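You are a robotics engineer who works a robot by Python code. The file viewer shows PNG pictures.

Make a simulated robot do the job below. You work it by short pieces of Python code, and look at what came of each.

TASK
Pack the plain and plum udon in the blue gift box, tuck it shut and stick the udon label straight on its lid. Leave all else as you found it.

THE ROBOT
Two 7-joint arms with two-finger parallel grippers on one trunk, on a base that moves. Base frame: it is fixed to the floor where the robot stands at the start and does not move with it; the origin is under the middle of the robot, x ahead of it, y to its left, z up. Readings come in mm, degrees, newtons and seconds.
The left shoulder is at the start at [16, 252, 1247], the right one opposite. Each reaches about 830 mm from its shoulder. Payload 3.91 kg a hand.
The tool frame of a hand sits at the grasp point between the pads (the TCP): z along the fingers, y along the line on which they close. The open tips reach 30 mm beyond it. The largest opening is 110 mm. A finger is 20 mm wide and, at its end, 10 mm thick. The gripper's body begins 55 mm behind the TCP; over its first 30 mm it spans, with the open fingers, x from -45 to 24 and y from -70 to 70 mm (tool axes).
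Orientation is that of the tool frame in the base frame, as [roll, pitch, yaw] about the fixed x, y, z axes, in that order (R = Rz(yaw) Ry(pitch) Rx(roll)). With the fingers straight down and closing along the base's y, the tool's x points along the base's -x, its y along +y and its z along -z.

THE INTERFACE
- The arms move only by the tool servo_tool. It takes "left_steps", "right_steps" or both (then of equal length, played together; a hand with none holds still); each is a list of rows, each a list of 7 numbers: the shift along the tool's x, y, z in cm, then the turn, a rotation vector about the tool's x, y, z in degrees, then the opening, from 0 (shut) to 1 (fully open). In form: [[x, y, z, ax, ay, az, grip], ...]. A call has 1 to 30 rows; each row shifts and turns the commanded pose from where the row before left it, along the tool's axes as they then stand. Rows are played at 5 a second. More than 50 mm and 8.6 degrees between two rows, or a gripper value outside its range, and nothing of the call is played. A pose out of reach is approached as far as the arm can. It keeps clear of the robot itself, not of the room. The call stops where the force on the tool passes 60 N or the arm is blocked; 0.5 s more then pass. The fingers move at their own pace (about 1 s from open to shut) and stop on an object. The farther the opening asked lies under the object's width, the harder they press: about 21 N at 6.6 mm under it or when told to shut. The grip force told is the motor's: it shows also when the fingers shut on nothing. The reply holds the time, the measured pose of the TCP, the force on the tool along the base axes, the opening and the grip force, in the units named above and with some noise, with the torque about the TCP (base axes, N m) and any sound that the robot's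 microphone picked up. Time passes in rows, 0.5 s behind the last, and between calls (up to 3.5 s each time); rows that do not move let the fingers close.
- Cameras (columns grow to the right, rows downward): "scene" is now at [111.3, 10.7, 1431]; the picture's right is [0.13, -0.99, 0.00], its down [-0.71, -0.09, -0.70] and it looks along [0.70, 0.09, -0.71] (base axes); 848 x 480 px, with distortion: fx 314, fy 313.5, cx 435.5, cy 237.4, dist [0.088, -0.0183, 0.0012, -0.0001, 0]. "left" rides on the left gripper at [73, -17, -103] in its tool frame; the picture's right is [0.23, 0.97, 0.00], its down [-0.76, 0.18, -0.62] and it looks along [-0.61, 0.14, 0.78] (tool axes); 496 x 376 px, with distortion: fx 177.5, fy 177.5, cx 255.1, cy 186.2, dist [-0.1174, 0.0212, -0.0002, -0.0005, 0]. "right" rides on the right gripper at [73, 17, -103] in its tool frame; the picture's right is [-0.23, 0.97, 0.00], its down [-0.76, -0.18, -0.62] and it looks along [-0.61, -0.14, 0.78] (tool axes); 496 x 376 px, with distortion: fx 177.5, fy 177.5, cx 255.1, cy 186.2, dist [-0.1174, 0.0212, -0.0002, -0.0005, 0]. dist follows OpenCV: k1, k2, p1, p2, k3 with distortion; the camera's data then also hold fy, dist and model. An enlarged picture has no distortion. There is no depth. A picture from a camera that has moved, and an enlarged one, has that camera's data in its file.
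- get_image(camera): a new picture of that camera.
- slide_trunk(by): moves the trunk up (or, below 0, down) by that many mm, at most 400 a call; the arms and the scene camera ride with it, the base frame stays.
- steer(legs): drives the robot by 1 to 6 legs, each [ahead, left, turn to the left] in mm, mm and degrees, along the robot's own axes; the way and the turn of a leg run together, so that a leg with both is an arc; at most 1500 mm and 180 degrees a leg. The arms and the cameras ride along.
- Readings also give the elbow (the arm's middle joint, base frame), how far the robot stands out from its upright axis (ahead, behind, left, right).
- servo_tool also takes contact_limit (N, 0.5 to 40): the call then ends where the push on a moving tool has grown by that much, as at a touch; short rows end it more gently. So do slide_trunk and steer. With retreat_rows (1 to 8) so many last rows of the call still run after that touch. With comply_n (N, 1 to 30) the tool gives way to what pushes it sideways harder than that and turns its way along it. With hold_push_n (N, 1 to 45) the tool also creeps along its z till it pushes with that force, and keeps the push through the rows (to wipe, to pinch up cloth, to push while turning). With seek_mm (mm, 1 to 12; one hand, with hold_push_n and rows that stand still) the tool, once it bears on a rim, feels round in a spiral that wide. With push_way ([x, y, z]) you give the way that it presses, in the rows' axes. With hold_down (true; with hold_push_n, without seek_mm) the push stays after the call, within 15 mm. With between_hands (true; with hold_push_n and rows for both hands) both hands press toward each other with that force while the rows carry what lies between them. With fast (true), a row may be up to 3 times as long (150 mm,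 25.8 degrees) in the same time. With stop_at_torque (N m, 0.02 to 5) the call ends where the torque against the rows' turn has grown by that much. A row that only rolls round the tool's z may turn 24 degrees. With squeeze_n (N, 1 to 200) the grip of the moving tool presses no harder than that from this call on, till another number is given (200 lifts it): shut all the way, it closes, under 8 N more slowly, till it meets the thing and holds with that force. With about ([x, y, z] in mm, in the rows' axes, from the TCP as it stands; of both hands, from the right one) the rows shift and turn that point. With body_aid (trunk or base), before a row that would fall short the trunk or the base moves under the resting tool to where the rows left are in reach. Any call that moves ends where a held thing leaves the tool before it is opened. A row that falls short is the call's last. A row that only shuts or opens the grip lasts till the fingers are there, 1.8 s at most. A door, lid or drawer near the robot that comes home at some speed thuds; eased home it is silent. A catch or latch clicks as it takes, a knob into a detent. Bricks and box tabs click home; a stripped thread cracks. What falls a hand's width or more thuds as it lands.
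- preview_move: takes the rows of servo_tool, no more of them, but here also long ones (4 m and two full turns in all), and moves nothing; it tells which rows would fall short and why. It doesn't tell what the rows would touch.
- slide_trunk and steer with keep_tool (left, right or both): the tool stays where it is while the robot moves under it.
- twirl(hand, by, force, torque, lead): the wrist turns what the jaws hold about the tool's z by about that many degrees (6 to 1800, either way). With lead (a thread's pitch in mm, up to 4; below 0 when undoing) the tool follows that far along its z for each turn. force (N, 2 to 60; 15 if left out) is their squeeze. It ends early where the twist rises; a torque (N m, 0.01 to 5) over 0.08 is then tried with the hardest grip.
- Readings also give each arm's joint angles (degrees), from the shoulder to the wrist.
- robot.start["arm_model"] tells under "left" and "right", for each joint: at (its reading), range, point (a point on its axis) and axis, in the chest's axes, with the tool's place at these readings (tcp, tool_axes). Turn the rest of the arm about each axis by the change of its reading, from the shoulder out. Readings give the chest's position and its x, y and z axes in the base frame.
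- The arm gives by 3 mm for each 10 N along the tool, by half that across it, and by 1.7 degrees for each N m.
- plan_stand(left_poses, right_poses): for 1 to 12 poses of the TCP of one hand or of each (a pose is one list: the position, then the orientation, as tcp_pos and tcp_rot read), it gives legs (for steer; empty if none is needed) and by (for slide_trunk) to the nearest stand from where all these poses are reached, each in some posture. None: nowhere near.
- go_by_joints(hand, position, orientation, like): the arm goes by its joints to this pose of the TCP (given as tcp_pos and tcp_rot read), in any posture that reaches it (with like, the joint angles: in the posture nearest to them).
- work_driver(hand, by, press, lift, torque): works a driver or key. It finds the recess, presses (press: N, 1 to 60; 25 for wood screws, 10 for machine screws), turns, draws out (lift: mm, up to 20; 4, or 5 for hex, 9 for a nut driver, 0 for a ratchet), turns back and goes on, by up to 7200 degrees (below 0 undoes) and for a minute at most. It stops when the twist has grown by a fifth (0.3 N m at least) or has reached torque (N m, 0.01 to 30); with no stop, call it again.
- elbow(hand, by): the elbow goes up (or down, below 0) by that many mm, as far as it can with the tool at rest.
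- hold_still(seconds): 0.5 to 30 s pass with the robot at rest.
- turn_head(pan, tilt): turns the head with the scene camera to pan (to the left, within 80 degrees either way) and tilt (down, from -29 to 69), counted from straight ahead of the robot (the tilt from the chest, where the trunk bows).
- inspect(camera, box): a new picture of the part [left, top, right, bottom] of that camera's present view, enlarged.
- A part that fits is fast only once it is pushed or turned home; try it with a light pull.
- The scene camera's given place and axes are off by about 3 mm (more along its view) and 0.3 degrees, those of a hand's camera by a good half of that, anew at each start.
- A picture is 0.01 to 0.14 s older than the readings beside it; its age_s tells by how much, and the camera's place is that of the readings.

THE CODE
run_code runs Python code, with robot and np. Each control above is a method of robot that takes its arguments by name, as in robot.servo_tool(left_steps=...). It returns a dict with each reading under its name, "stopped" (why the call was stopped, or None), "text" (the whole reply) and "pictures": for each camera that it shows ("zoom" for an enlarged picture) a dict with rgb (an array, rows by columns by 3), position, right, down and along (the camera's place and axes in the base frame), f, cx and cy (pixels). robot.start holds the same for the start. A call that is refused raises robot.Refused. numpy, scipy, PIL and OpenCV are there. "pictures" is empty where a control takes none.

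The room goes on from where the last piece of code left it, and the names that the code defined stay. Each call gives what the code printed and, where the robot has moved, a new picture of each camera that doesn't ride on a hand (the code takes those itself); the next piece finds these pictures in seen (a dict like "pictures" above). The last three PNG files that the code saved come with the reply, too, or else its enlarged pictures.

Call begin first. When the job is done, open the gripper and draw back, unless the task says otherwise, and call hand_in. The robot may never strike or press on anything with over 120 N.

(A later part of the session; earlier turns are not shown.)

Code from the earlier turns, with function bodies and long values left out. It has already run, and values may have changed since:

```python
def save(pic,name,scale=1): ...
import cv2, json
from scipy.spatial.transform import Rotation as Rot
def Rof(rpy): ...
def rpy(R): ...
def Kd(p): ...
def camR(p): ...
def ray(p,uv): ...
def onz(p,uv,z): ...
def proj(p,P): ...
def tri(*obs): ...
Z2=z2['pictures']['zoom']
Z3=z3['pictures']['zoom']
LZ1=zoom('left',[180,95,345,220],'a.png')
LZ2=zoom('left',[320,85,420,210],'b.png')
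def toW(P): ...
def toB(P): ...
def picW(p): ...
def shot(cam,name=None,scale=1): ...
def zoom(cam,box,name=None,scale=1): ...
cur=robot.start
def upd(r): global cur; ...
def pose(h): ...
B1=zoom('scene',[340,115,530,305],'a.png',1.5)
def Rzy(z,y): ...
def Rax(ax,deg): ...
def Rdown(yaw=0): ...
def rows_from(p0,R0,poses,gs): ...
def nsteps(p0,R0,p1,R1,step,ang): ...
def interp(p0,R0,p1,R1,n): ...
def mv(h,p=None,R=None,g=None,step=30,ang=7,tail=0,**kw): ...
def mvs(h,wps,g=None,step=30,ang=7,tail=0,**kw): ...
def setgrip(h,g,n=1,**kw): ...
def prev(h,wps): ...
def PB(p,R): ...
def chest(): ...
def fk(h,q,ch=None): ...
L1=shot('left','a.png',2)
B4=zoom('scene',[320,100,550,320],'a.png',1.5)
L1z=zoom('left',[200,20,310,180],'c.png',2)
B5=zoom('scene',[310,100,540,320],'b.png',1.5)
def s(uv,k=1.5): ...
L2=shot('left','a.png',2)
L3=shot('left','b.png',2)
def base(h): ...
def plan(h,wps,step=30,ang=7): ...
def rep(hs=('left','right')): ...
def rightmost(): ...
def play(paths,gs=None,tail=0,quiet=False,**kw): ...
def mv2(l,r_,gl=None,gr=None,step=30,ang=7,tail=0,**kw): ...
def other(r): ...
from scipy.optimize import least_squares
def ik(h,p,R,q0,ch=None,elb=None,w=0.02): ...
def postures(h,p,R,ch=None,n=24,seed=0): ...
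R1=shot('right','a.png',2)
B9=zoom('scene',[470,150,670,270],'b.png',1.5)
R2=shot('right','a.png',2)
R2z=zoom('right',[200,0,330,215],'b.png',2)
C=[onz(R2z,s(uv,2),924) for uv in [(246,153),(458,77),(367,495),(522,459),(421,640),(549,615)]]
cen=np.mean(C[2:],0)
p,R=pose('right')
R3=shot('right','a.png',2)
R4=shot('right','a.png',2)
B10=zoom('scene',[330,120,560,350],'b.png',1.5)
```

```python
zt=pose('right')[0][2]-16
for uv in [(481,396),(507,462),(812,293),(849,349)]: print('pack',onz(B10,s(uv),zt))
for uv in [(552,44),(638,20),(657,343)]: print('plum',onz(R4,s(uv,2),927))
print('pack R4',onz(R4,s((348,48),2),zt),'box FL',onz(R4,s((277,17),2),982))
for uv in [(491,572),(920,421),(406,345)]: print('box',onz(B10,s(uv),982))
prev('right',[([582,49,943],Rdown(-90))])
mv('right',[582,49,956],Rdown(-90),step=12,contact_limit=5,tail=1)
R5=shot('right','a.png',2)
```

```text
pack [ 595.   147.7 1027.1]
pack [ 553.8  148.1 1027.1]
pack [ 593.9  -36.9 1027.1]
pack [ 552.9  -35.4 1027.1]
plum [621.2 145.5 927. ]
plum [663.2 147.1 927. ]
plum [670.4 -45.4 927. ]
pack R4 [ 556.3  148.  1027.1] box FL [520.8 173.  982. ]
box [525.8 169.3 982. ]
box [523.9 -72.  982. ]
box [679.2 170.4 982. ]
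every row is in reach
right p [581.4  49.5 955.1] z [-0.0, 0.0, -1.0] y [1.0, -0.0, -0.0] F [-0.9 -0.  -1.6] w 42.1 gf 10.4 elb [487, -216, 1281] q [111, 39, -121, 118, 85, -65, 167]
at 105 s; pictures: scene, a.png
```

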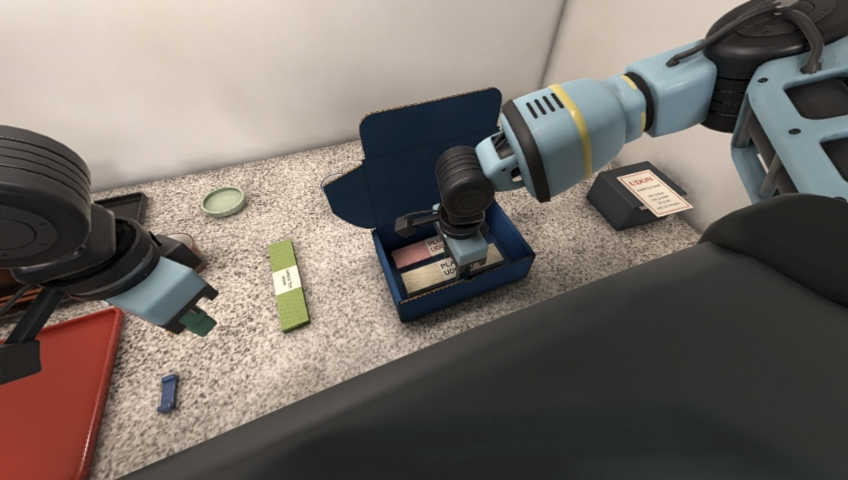

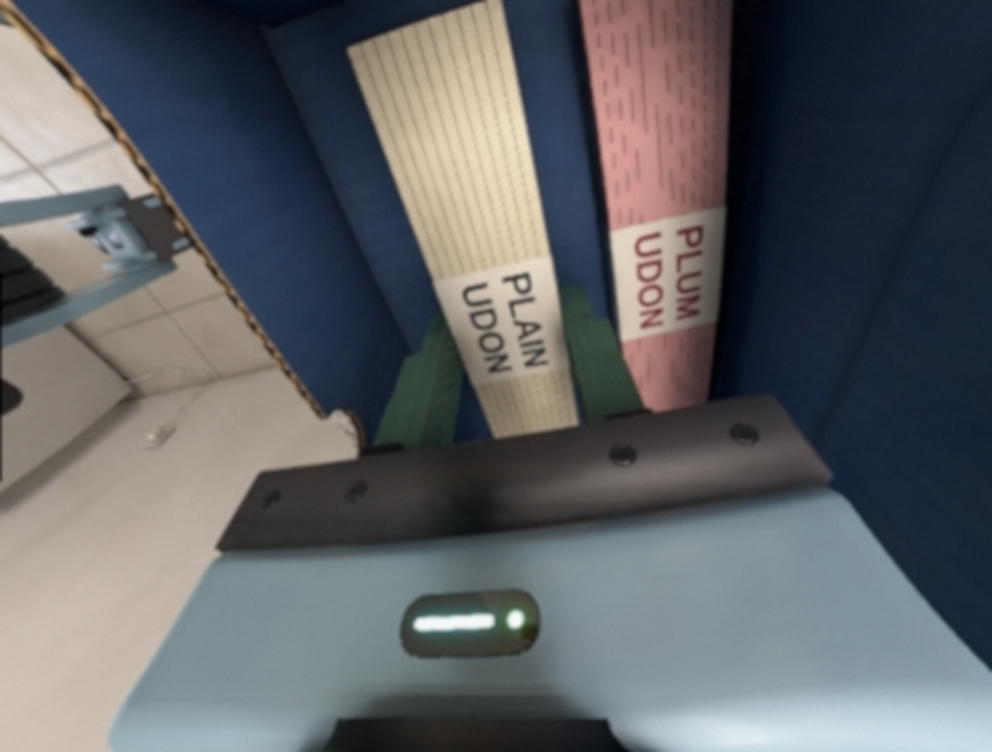

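```python
mv('right',[585,49,950],Rdown(-90),step=3)
mv('right',[585,49,936],Rdown(-90),step=1.5,contact_limit=3)
setgrip('right',0.46,n=3)
p,R=pose('right')
mv('right',p+[0,0,30],None,step=8)
mv('right',p+[0,0,110],None,step=20)
mv('right',[520,-20,1080],Rdown(-20),step=25)
B11=zoom('scene',[330,120,560,350],'b.png',1.5)
```

```text
right p [582.1  49.7 949.9] z [-0.0, 0.0, -1.0] y [1.0, -0.0, -0.0] F [-0.9 -0.1 -1.9] w 42.1 gf 10.5 elb [492, -215, 1274] q [110, 39, -121, 117, 85, -64, 167]
right p [582.4  49.3 942.8] z [-0.0, 0.0, -1.0] y [1.0, -0.0, -0.0] F [-0.3  0.2  0.7] w 42.1 gf 10.9 elb [492, -210, 1269] q [109, 39, -121, 116, 84, -64, 167]
STOPPED: stopped in row 7 (right hand): the force on the tool changed by as much as was asked; the commanded pose now lies on the row's line, as far along as the tool got
right p [583.6  49.8 943. ] z [-0.0, 0.0, -1.0] y [1.0, -0.0, -0.0] Fm [ 0.5 -0.1  0.1] w 49.9 gf 0.0 elb [492, -210, 1269] q [109, 39, -121, 116, 84, -64, 167]
right p [583.2  49.4 974.4] z [-0.0, 0.0, -1.0] y [1.0, -0.0, -0.0] F [ 0.9 -0.6  0.2] w 49.9 gf 0.1 elb [485, -217, 1286] q [112, 40, -119, 118, 88, -67, 166]
right p [ 581.9   49.  1053.8] z [-0.0, 0.0, -1.0] y [1.0, -0.0, -0.0] F [ 0.4 -0.4  0.7] w 49.9 gf 0.1 elb [468, -228, 1327] q [121, 42, -114, 120, 98, -74, 164]
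right p [ 519.9  -22.2 1081.2] z [0.0, -0.0, -1.0] y [0.34, 0.94, 0.0] F [-0.6  0.4 -0.6] w 49.9 gf 0.0 elb [392, -299, 1311] q [125, 61, -112, 135, 98, -82, 91]
at 114 s; pictures: scene, b.png
```

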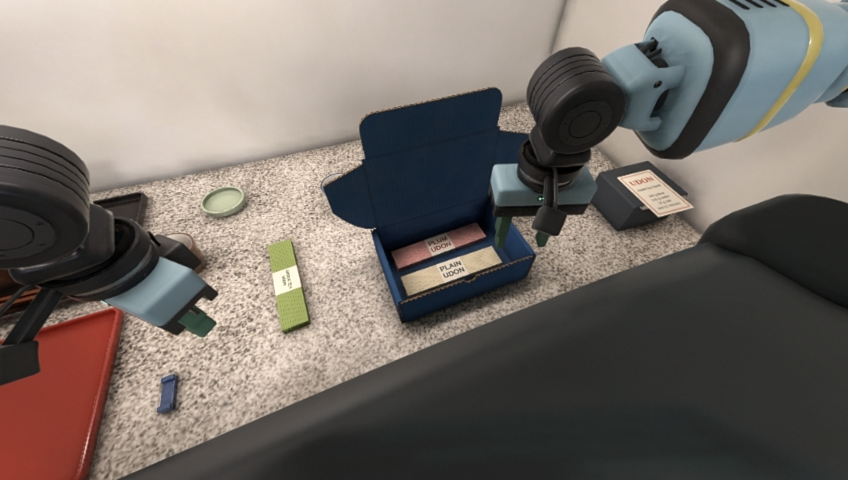

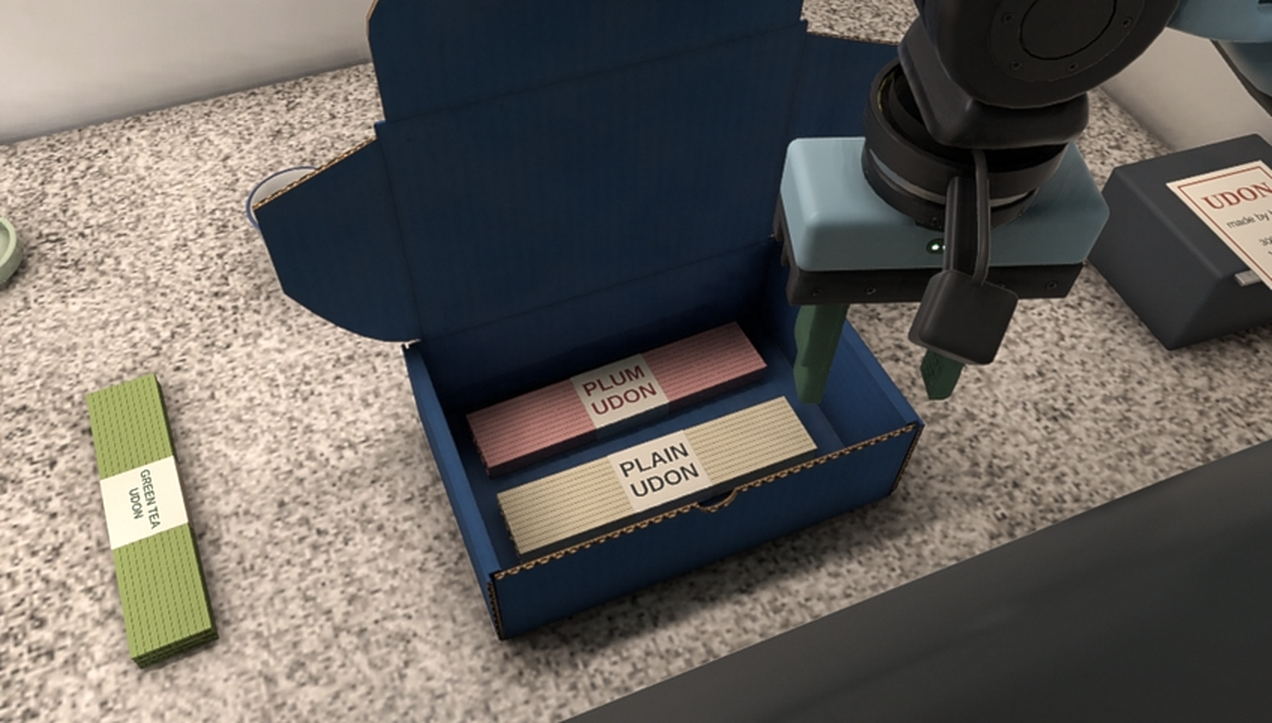

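```python
other(robot.steer(legs=[[-60,-10,0]]));print(rightmost(),toW([*cur['robot x, y, heading'][:2],0]))
upd(robot.turn_head(pan=-18,tilt=46))
BOX=dict(hu=681.,hz=983.,vc=49.5,hw=111.,yaw=0.)
def lidaxes(th):
    t=np.radians(th)
    sv=np.array([-np.cos(t),0,np.sin(t)]); nv=np.array([-np.sin(t),0,-np.cos(t)])
    return sv,nv
def boxpt(P):
    return np.array([BOX['hu'],BOX['vc'],BOX['hz']])+Rax([0,0,1],BOX['yaw'])@P
def wingpose(side,th,phi,s_=102,d_=43,al=45,camup=False,m_=0):
    sg=1 if side=='left' else -1
    sv,nv=lidaxes(th);f=np.radians(phi);a=np.radians(al);ov=np.array([0,sg,0.])
    dv=ov*np.cos(f)+nv*np.sin(f); mv_=-ov*np.sin(f)+nv*np.cos(f)   # mv_: the wing's inner face normal
    z=-dv*np.cos(a)-sv*np.sin(a); x=dv*np.sin(a)-sv*np.cos(a)
    if camup:x=-x
    R=np.stack([x,np.cross(z,x),z],1)
    tip=ov*BOX['hw']+sv*s_+dv*d_+mv_*m_
    return boxpt(tip-30*z),Rax([0,0,1],BOX['yaw'])@R
def track(h,poses,q0=None,ch=None):
    q=np.array(cur[h+'_joint angles'] if q0 is None else q0,float)
    for p,R in poses:
        q,e,a,pts=ik(h,np.array(p,float),R,q,ch)
        print('  ',np.round(p),np.round(q).astype(int).tolist(),round(e,1),round(a,1),'elb',np.round(pts[3]))
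    return q
for h in('left','right'):
    print(h)
    track(h,[wingpose(h,90,f) for f in(0,30,60,90,135,90)]+[wingpose(h,65,90,al=58),wingpose(h,38,90,al=72)])
```

```text
-375.31381379167885 [140.7 222.7   0. ]
left
   [ 681.  225. 1106.] [85, 22, -65, 78, 100, -70, -41] 0.0 0.0 elb [ 468.  571. 1171.]
   [ 649.  216. 1106.] [80, 26, -64, 103, 67, -65, 10] 0.0 0.0 elb [ 452.  596. 1146.]
   [ 625.  193. 1106.] [78, 17, -66, 112, 38, -85, 50] 0.0 0.0 elb [ 462.  543. 1127.]
   [ 617.  160. 1106.] [85, 3, -76, 102, 30, -105, 82] 0.0 0.0 elb [ 481.  459. 1162.]
   [ 636.  115. 1106.] [101, -21, -91, 60, 51, -113, 117] 5.0 0.6 elb [ 458.  325. 1245.]
   [ 617.  160. 1106.] [104, 5, -93, 102, 47, -93, 98] 0.0 0.0 elb [ 492.  468. 1259.]
   [ 574.  160. 1074.] [101, 2, -102, 112, 32, -101, 111] 0.0 0.0 elb [ 492.  453. 1239.]
   [ 546.  160. 1022.] [95, -4, -115, 112, 15, -109, 121] 0.0 0.0 elb [ 485.  422. 1200.]
right
   [ 681. -126. 1106.] [102, 55, -92, 66, 136, -81, -83] 0.0 0.0 elb [ 374. -288. 1247.]
   [ 649. -117. 1106.] [105, 72, -95, 97, 121, -53, -45] 0.0 0.0 elb [ 292. -339. 1251.]
   [ 625.  -94. 1106.] [107, 77, -97, 120, 77, -44, 19] 0.0 0.0 elb [ 265. -349. 1252.]
   [ 617.  -62. 1106.] [104, 66, -94, 130, 47, -71, 72] 0.0 0.0 elb [ 321. -324. 1251.]
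   [ 636.  -16. 1106.] [107, 38, -98, 114, 53, -107, 117] 0.0 0.0 elb [ 440. -211. 1270.]
   [ 617.  -62. 1106.] [109, 66, -100, 130, 48, -69, 74] 0.0 0.0 elb [ 321. -324. 1263.]
   [ 574.  -62. 1074.] [99, 72, -104, 142, 19, -70, 88] 0.0 0.0 elb [ 291. -339. 1234.]
   [ 546.  -62. 1022.] [58, 72, -84, 142, -18, -70, 94] 2.0 0.1 elb [ 256. -340. 1159.]
at 116 s; pictures: scene
```

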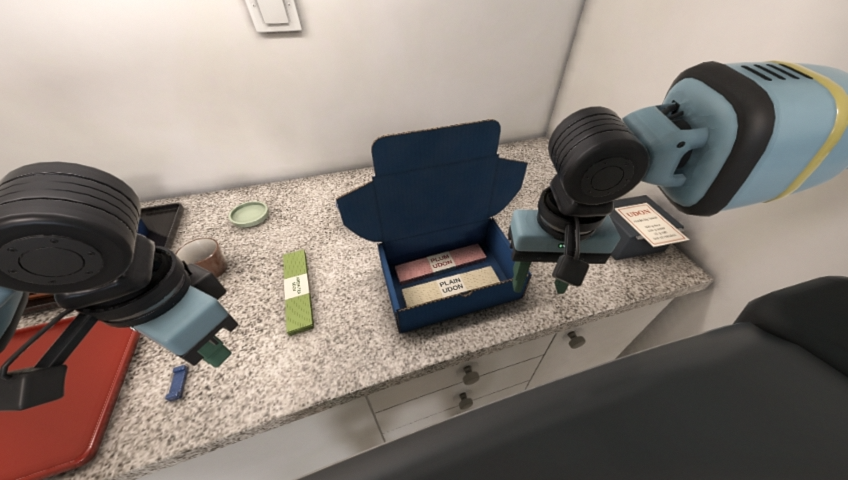

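```python
p,R=wingpose('left',90,0,s_=145,d_=95)
mv('left',[560,370,1150],None,g=0.27)
mv('left',p+[0,30,20],R,step=25,ang=6)
mv('left',p,R,step=15,tail=2)
L8=shot('left','a.png',2)
L8z=zoom('left',[190,60,330,215],'b.png',2)
```

```text
left p [ 560.2  370.6 1151.3] z [-0.0, -0.0, -1.0] y [0.7, 0.71, -0.0] F [-0.1  0.  -0.1] w 30.2 gf 0.0 elb [441, 646, 1267] q [104, 37, -77, 108, 97, -103, 28]
left p [ 680.8  305.8 1170.2] z [0.0, -0.71, -0.71] y [1.0, -0.0, 0.0] F [ 0.1 -0.6 -0.3] w 30.2 gf 0.1 elb [452, 620, 1199] q [89, 31, -60, 80, 106, -78, -43]
left p [ 681.2  276.3 1150.7] z [0.01, -0.7, -0.71] y [1.0, 0.01, 0.01] Fm [-0.6 -0.2 -0.3] w 30.2 gf 0.0 elb [460, 603, 1188] q [88, 28, -61, 80, 104, -76, -42]
at 122 s; pictures: scene, a.png, b.png
```

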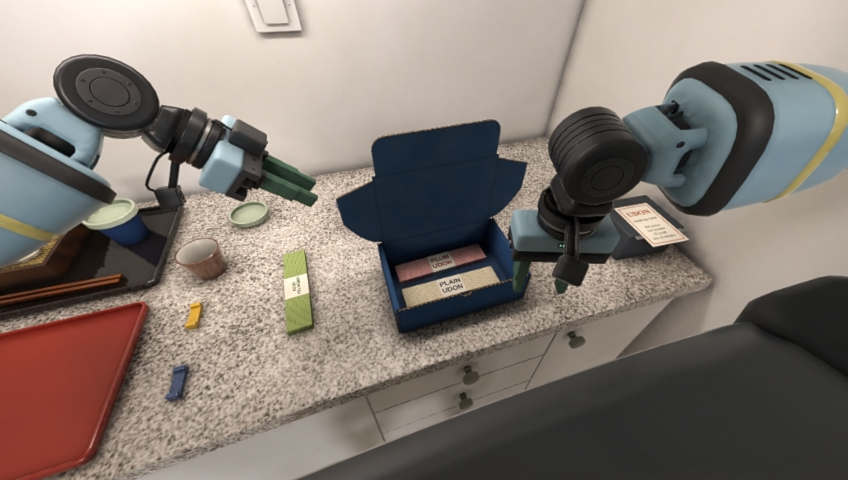

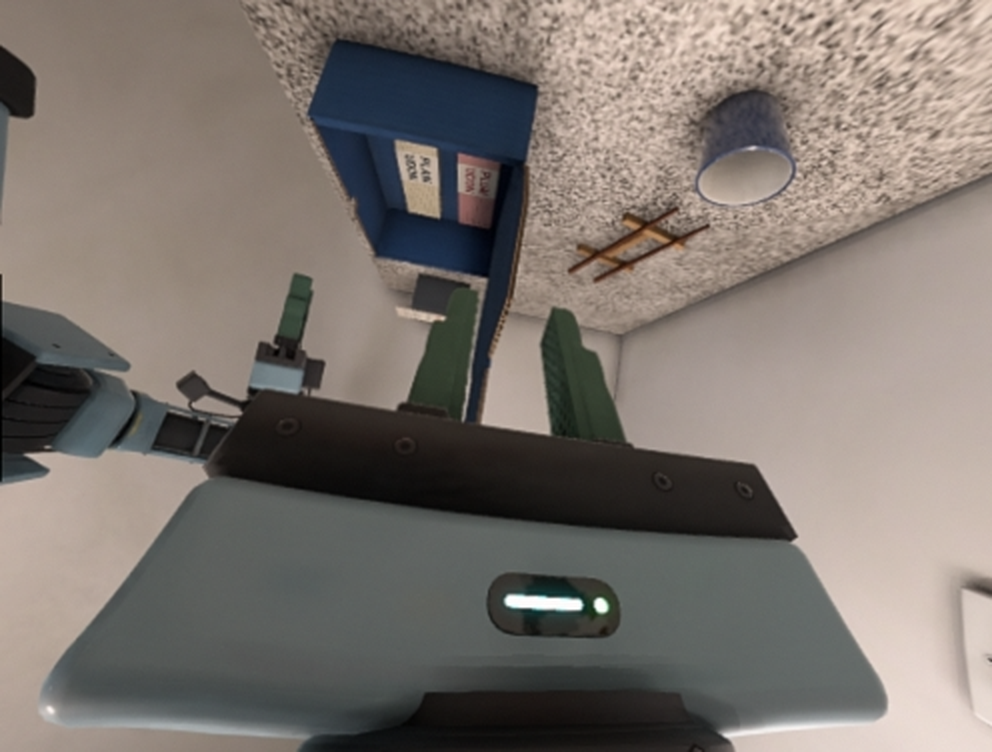

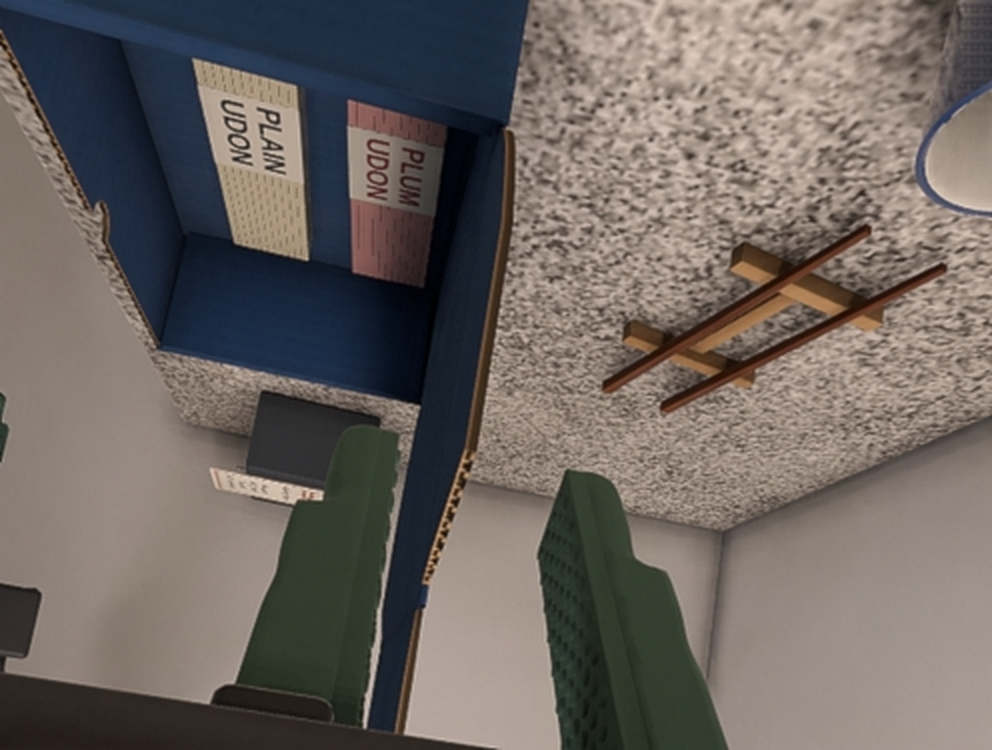

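```python
B12=zoom('scene',[325,110,545,340],'a.png',1.5)
def onv(p,uv,v):
    o,d=ray(p,uv);return o+d*(v-o[1])/d[1]
def onu(p,uv,u):
    o,d=ray(p,uv);return o+d*(u-o[0])/d[0]
print('wing tip',onv(L8z,s((469,455),2),223),tri((L8z,s((469,455),2)),(B4,s((303,218))),(B5,s((319,243)))))
print('wing root',onv(L8z,s((426,585),2),161),'lid top',onv(L8z,s((422,607),2),161))
print('wing low',onv(L8z,s((509,222),2),223),onv(L8z,s((508,130),2),175))
print('box corners',[onv(L8,s(uv,2),172) for uv in[(337,41),(537,86),(309,116),(525,161)]])
```

```text
wing tip [ 684.4  223.  1113. ] (array([ 681.1,  221.9, 1107.6]), [6.0, 2.6, 3.4])
wing root [ 684.7  161.  1135. ] lid top [ 684.6  161.  1141.8]
wing low [ 684.9  223.  1054.2] [685.4 175.  992.5]
box corners [array([527.1, 172. , 916.9]), array([683.6, 172. , 915.2]), array([526.9, 172. , 988.2]), array([684.5, 172. , 987.5])]
at 122 s; pictures: a.png
```

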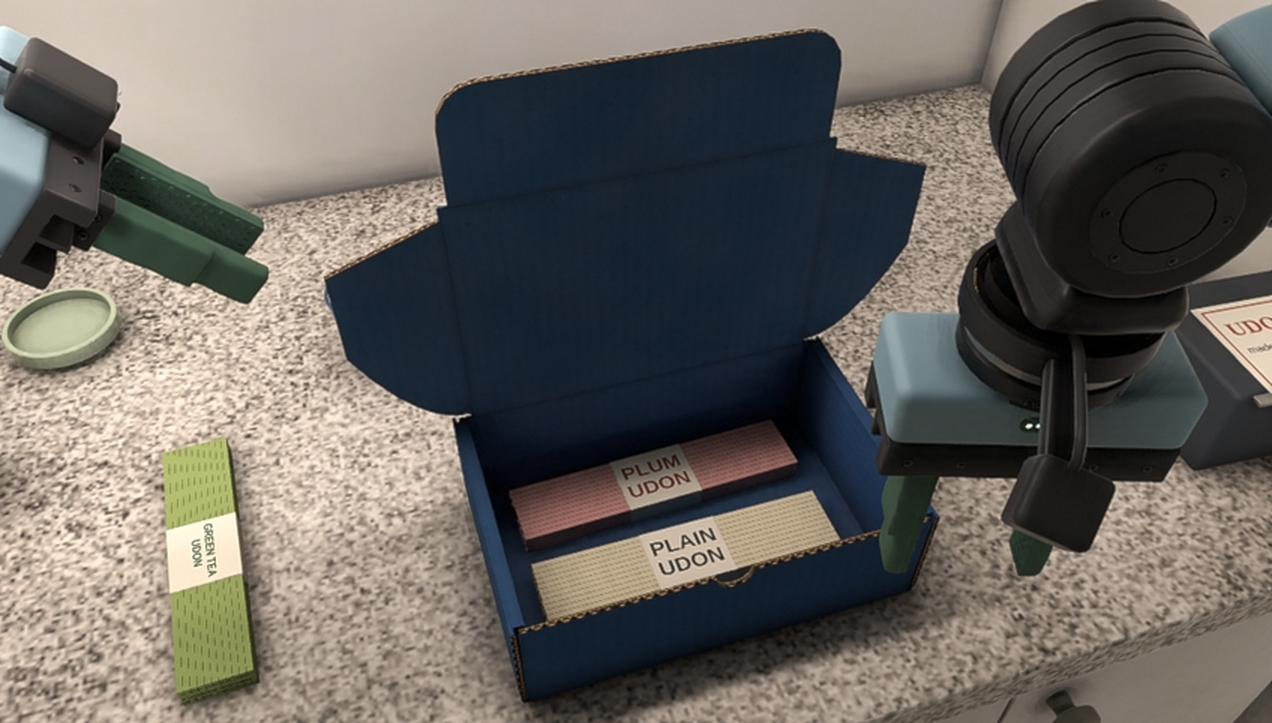

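```python
from scipy import ndimage as ndi
Sx=shot('scene');SZa=zoom('scene',[150,170,420,420]);SZb=zoom('scene',[480,130,720,340])
PICS={'scene':[B1,B4,B5,B9,B11,B12,SZa,SZb,picW(Z3),picW(Z2)],'left':[L1,L1z,L2,L3,L8,L8z,picW(LZ2),picW(LZ1)],'right':[R1,R2,R2z,R3]}
def applyc(p,x):
    q=dict(p);C=camR(p)
    U,_,Vt=np.linalg.svd(C);C=U@Vt
    C2=C@Rot.from_rotvec(np.radians(x[3:6])).as_matrix()
    q['position']=np.array(p['position'])+C@x[:3];q['right'],q['down'],q['along']=C2.T
    return q
def fproj(p,P):
    c=(P-p['position'])@camR(p);z=np.maximum(c[...,2],1e-3);x=c[...,0]/z;y=c[...,1]/z;r2=x*x+y*y
    K,d=Kd(p);k=1+d[0]*r2+d[1]*r2**2+d[4]*r2**3
    xd=x*k+2*d[2]*x*y+d[3]*(r2+2*x*x);yd=y*k+d[2]*(r2+2*y*y)+2*d[3]*x*y
    uv=np.stack([K[0,0]*xd+K[0,2],K[1,1]*yd+K[1,2]],-1);uv[(c[...,2]<1)|(r2>5)]=-1e4
    return uv
def ortho(p,z,u0,u1,v0,v1,res=1.):
    U,V=np.meshgrid(np.arange(u1,u0,-res),np.arange(v1,v0,-res),indexing='ij')
    uv=fproj(p,np.stack([U,V,np.full_like(U,z)],-1)).astype(np.float32)
    return cv2.remap(p['rgb'],uv[...,0],uv[...,1],cv2.INTER_CUBIC)
u0,u1,v0,v1=450.,1000.,-450.,550.
OR=[]
for cam,L in PICS.items():
    for p in L:
        o=ortho(p,910.,u0,u1,v0,v1);g=cv2.cvtColor(o,cv2.COLOR_RGB2GRAY).astype(np.float32)
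        m=(o.min(2)>25)&((o.max(2).astype(int)-o.min(2))<60)
        g=np.log(g+10);g=ndi.gaussian_filter(g,1.6)-ndi.gaussian_filter(g,7)
        OR.append((cam,p,g,m))
M=[];H=24;SR=14
for i in range(len(OR)):
  for j in range(i+1,len(OR)):
    if np.linalg.norm(OR[i][1]['position']-OR[j][1]['position'])<20: continue
    for a in range(H+SR,int(u1-u0)-H-SR,40):
      for b in range(H+SR,int(v1-v0)-H-SR,40):
        if OR[i][3][a-H:a+H,b-H:b+H].mean()<.985 or OR[j][3][a-H:a+H,b-H:b+H].mean()<.985: continue
        T=OR[i][2][a-H:a+H,b-H:b+H];I=OR[j][2][a-H-SR:a+H+SR,b-H-SR:b+H+SR]
        if T.std()<0.01: continue
        c=cv2.matchTemplate(I,T,cv2.TM_CCOEFF_NORMED);k=np.unravel_index(c.argmax(),c.shape)
        if c.max()<0.7 or min(k)<1 or max(k)>2*SR-1: continue
        sub=lambda x,y,z:(x-z)/(2*(x-2*y+z))
        da=k[0]-SR+sub(c[k[0]-1,k[1]],c[k],c[k[0]+1,k[1]]);db=k[1]-SR+sub(c[k[0],k[1]-1],c[k],c[k[0],k[1]+1])
        M.append((i,j,np.array([u1-a,v1-b,910.]),np.array([u1-a-da,v1-b-db,910.])))
print(len(M))
from collections import Counter
print(Counter((OR[i][0],OR[j][0]) for i,j,_,_ in M))
CI={'scene':0,'left':1,'right':2}
def camdir(p,P):
    d=(P-p['position'])@camR(p);return d/np.linalg.norm(d)
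D=[(i,j,camdir(OR[i][1],a),camdir(OR[j][1],b)) for i,j,a,b in M]
Ii=np.array([d[0] for d in D]);Jj=np.array([d[1] for d in D]);Da=np.array([d[2] for d in D]);Db=np.array([d[3] for d in D])
def resid(x,zt=None,prior=True):
    zt=x[18] if zt is None else zt
    Q=[applyc(o[1],x[6*CI[o[0]]:6*CI[o[0]]+6]) for o in OR]
    O=np.array([q['position'] for q in Q]);C=np.array([camR(q) for q in Q])
    def hit(I,Dd):
        d=np.einsum('nij,nj->ni',C[I],Dd);return O[I]+d*((zt-O[I][:,2])/d[:,2])[:,None]
    e=(hit(Ii,Da)-hit(Jj,Db))[:,:2].ravel()
    if not prior:return e
    sig=np.array([3,3,5,.3,.3,.3]+[1.8,1.8,3,.18,.18,.18]*2)
    return np.concatenate([e/3,x[:18]/sig,[(x[18]-910)/0.7]])
x0=np.zeros(19);x0[18]=910
sol=least_squares(resid,x0,loss='soft_l1')
print(np.round(sol.x[:18].reshape(3,6),2).tolist(),sol.x[18])
print('rms before',resid(x0,prior=False).std(),'after',resid(sol.x,prior=False).std())
```

```text
961
Counter({('scene', 'scene'): 337, ('scene', 'left'): 276, ('scene', 'right'): 138, ('left', 'left'): 104, ('right', 'right'): 77, ('left', 'right'): 29})
[[0.4, -3.54, -8.16, -0.03, 0.13, -0.19], [0.01, -3.43, -1.81, -0.16, 0.11, 0.06], [-0.51, -2.92, -0.86, -0.6, 0.27, -0.11]] 910.3704455087349
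rms before 4.070198086280798 after 2.4441316937955566
at 122 s; pictures: 156_zoom.png, 157_zoom.png
```

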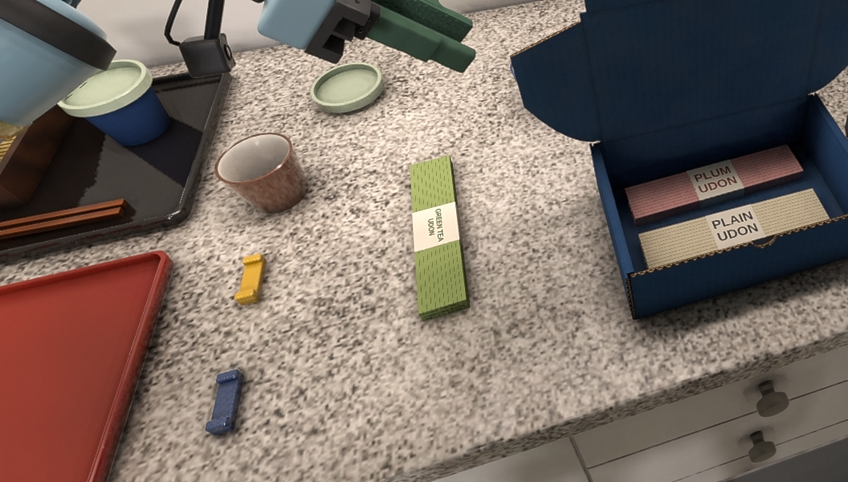

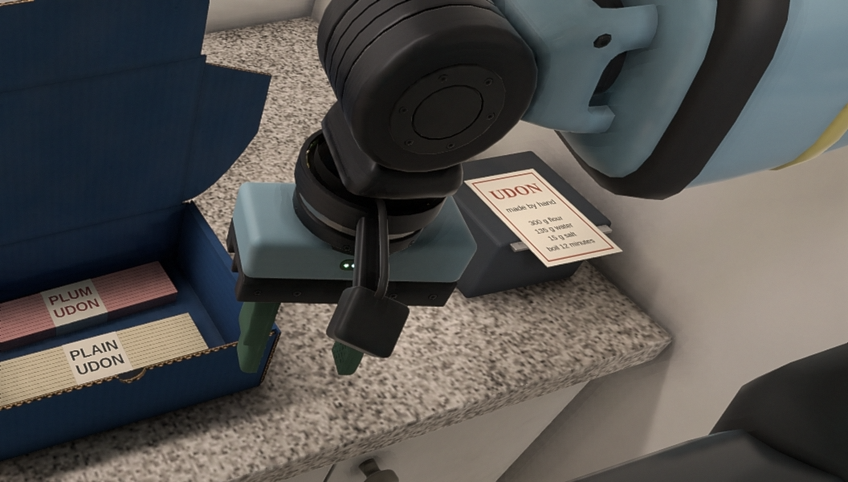

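```python
e=resid(sol.x,prior=False).reshape(-1,2);n=np.linalg.norm(e,axis=1);print(np.percentile(n,[25,50,75,90,97]))
for i in range(len(OR)):
    k1=Ii==i;k2=Jj==i;ee=np.concatenate([e[k1],-e[k2]])
    if len(ee):print(i,OR[i][0],len(ee),np.median(ee,0),np.round(np.median(np.linalg.norm(ee,axis=1)),1))
keep=n<4
Ii,Jj,Da,Db=Ii[keep],Jj[keep],Da[keep],Db[keep]
sol=least_squares(resid,sol.x,loss='soft_l1')
print(np.round(sol.x[:18].reshape(3,6),2).tolist(),sol.x[18],resid(sol.x,prior=False).std())
CAL={c:sol.x[6*i:6*i+6] for c,i in CI.items()}
cs=lambda p:applyc(p,CAL['scene']);cl=lambda p:applyc(p,CAL['left']);cr=lambda p:applyc(p,CAL['right'])
print('wing tip',tri((cl(L8z),s((469,455),2)),(cs(B4),s((303,218))),(cs(B5),s((319,243))),(cs(B12),s((325,281)))))
print('FL top',tri((cl(L8),s((309,116),2)),(cs(B4),s((396,601))),(cs(B5),s((461,620))),(cs(B12),s((514,633)))))
print('FL bot',tri((cl(L8),s((337,41),2)),(cs(B4),s((416,676))),(cs(B5),s((479,693))),(cs(B12),s((525,700)))))
print('FR top',tri((cl(L8z),s((159,348),2)),(cs(B5),s((930,565))),(cs(B10),s((920,421)))))
print('lidTL',tri((cl(L8z),s((422,607),2)),(cs(B4),s((414,169))),(cs(B5),s((434,181))),(cs(B12),s((438,208)))))
print('lidTR',tri((cs(B1),s((853,164))),(cs(B4),s((859,169))),(cs(B5),s((872,148))),(cs(B12),s((836,138)))))
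print('wingR',tri((cs(B1),s((963,216))),(cs(B4),s((969,220))),(cs(B12),s((924,166)))))
print('BL top',tri((cl(L8z),s((508,124),2)),(cs(B5),s((457,403))),(cs(B12),s((454,420)))))
```

```text
[ 0.5  0.8  1.3  2.5 13.4]
0 scene 128 [0.3 0.5] 1.0
1 scene 110 [0.5 0.4] 0.9
2 scene 117 [0.1 0.1] 0.5
3 scene 79 [-0.6  0. ] 0.9
4 scene 101 [-0.5 -0.4] 0.7
5 scene 103 [0.1 0.4] 0.6
6 scene 184 [0.1 0.3] 0.6
7 scene 12 [0.1 0.7] 1.6
8 scene 145 [-0.4 -0.4] 0.6
9 scene 109 [-0.6 -0.1] 1.0
10 left 129 [-0.2 -0.7] 0.8
11 left 60 [-0.2 -0.1] 0.6
12 left 82 [0.4 1. ] 1.1
13 left 73 [0.1 0.2] 0.8
14 left 6 [1.8 1.2] 2.6
15 left 42 [1.6 0.1] 1.7
16 left 116 [-0.1 -0.2] 0.5
17 left 5 [-0.8  0.5] 6.3
18 right 156 [-0.2  0.5] 1.1
19 right 73 [ 0.1 -0.7] 1.1
20 right 28 [-0.1 -0.8] 1.7
21 right 64 [ 1.2 -0.5] 1.3
[[-0.21, -3.81, -8.87, -0.01, 0.17, -0.22], [0.16, -3.13, -1.75, -0.16, 0.13, 0.05], [-0.86, -2.49, -0.92, -0.54, 0.39, -0.04]] 910.4481482508078 0.7480319975149108
wing tip (array([ 683.3,  223.8, 1108.5]), [2.0, 0.4, 0.7, 1.5])
FL top (array([525.7, 170.9, 984.1]), [0.3, 1.1, 0.5, 1.4])
FL bot (array([525.1, 171. , 911.4]), [0.9, 1.4, 0.2, 1.1])
FR top (array([525.8, -76.7, 984.2]), [0.3, 0.9, 1.0])
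lidTL (array([ 684.3,  160.6, 1138.6]), [0.9, 0.7, 0.2, 0.8])
lidTR (array([ 681. ,  -63.3, 1140.9]), [0.5, 0.4, 0.3, 0.6])
wingR (array([ 682.2, -126.6, 1109.8]), [0.5, 0.1, 0.6])
BL top (array([684.9, 171.5, 982.5]), [1.5, 0.8, 0.7])
at 122 s; pictures: none, as the robot has not moved
```

```python
def shot(cam,name=None,scale=1):
    r=robot.get_image(camera=cam); p=r['pictures'][cam]
    if name: save(p,name,scale)
    return applyc(picW(p),CAL[cam])
def zoom(cam,box,name=None,scale=1):
    r=robot.inspect(camera=cam,box=[int(b) for b in box]); p=r['pictures']['zoom']
    if name: save(p,name,scale)
    return applyc(picW(p),CAL[cam])
BOX.update(hu=683.,hz=983.5,vc=48.,hw=112.)
def boxview(name='a.png',c=None,half=115,scale=1.5):
    p=shot('scene');uv=proj(p,c if c is not None else [BOX['hu']-50,BOX['vc'],1045])[0]
    return zoom('scene',[uv[0]-half,max(0,uv[1]-half),uv[0]+half,min(479,uv[1]+half)],name,scale)
mv('left',*wingpose('left',90,0,s_=104,d_=42),step=10,tail=1)
setgrip('left',0.13,n=2)
L9=shot('left','b.png',2)
mvs('left',[wingpose('left',90,f,s_=104,d_=42) for f in range(5,46,5)],tail=2)
B13=boxview('a.png')
L10=shot('left','c.png',2)
```

```text
left p [ 683.6  224.8 1108.7] z [0.0, -0.7, -0.71] y [1.0, 0.0, 0.0] F [-0.2  0.5  0.2] w 30.2 gf 0.1 elb [465, 570, 1175] q [86, 22, -65, 78, 100, -70, -41]
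left p [ 683.7  224.9 1108.6] z [0.01, -0.71, -0.71] y [1.0, 0.0, 0.0] Fm [ 0.  -0.   0.2] w 13.9 gf 0.0 elb [465, 570, 1175] q [86, 22, -65, 78, 100, -70, -41]
left p [ 637.2  204.8 1108.1] z [0.5, -0.5, -0.7] y [0.71, 0.71, 0.0] Fm [-0.7  1.4  0.2] w 15.2 gf 3.2 elb [459, 592, 1173] q [86, 26, -73, 109, 54, -66, 37]
at 127 s; pictures: scene, b.png, a.png, c.png
```

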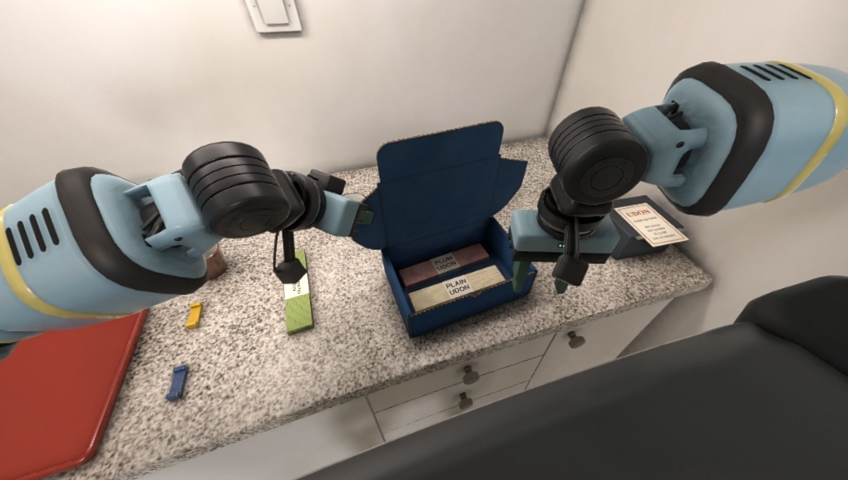

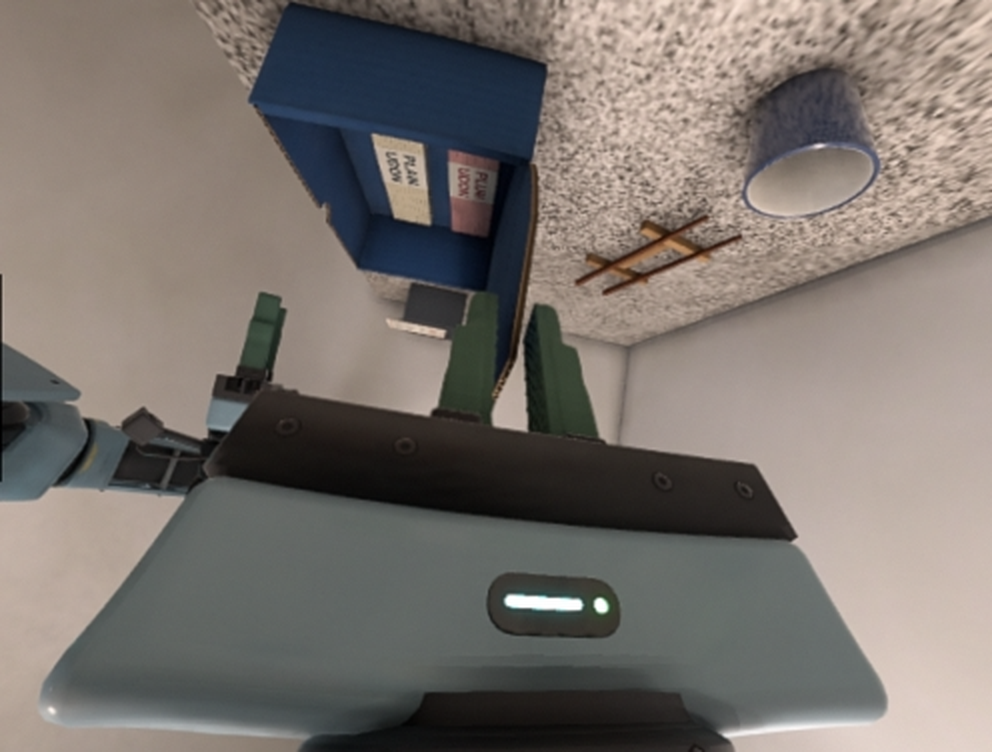

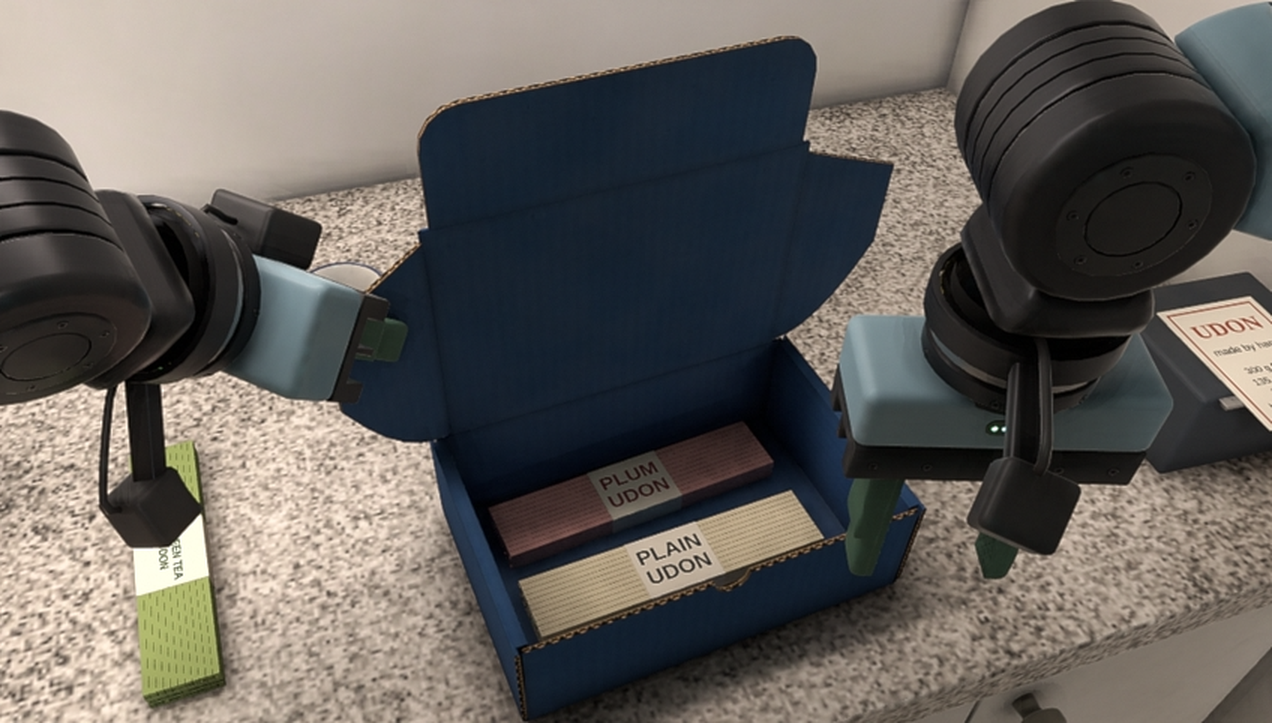

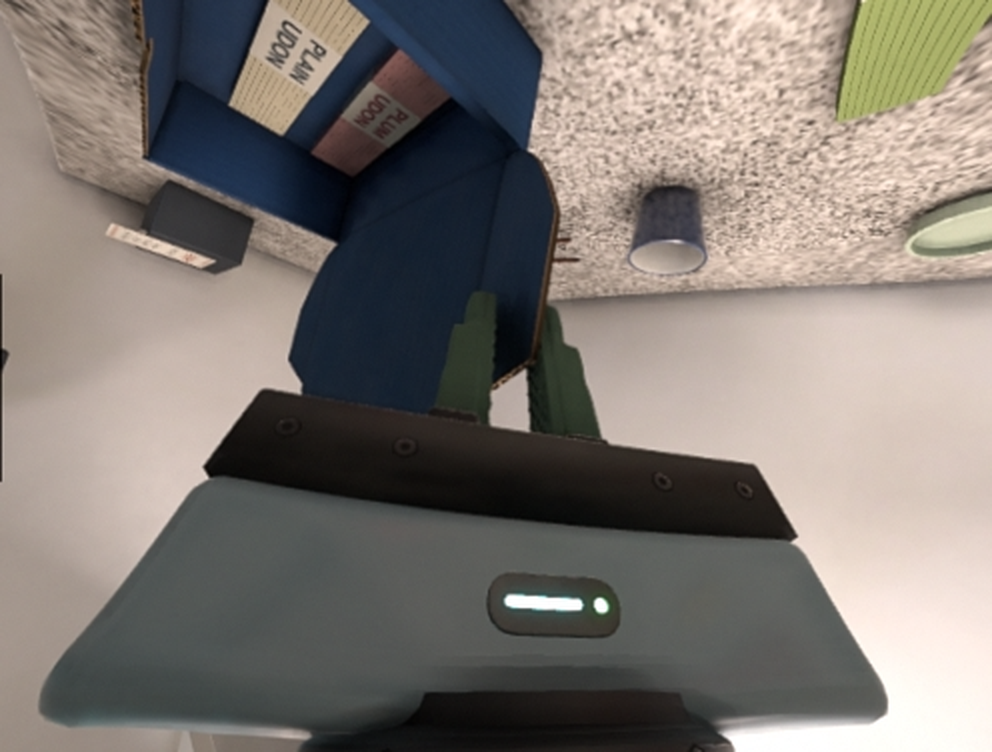

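```python
print(cur['left_ft_torque'])
mvs('left',[wingpose('left',90,f,s_=104,d_=42) for f in (40,35,30,25,20)],tail=1)
setgrip('left',0.35,n=2)
mv('left',*wingpose('left',90,20,s_=140,d_=85),step=10,tail=2)
L11=shot('left','b.png',2)
mv('right',[500,-90,1110],Rdown(-20))
B14=boxview('a.png')
```

```text
[-0.09, 0.02, -0.12]
left p [ 656.5  216.5 1108.4] z [0.32, -0.63, -0.71] y [0.9, 0.44, 0.0] F [ 0.3 -0.2 -0.1] w 13.9 gf 0.1 elb [457, 605, 1179] q [87, 29, -72, 100, 76, -58, 5]
STOPPED: stopped in row 6 (left hand): the held thing left the tool; the commanded pose is now the measured one
left p [ 656.6  216.6 1108.4] z [0.32, -0.63, -0.7] y [0.9, 0.44, 0.0] Fm [-0.2 -0.2 -0.1] w 38.0 gf 0.1 elb [457, 605, 1179] q [87, 29, -72, 100, 76, -58, 5]
left p [ 645.8  259.9 1146.6] z [0.24, -0.67, -0.7] y [0.94, 0.33, -0.0] Fm [-0.  -0.1  0.1] w 38.0 gf 0.0 elb [443, 640, 1195] q [88, 34, -67, 101, 88, -62, -7]
right p [ 499.6  -89.4 1111.7] z [0.0, 0.0, -1.0] y [0.34, 0.94, 0.0] F [ 0.3 -0.3 -0.4] w 49.9 gf 0.1 elb [303, -328, 1306] q [127, 67, -110, 125, 101, -88, 76]
at 132 s; pictures: scene, b.png, a.png
```

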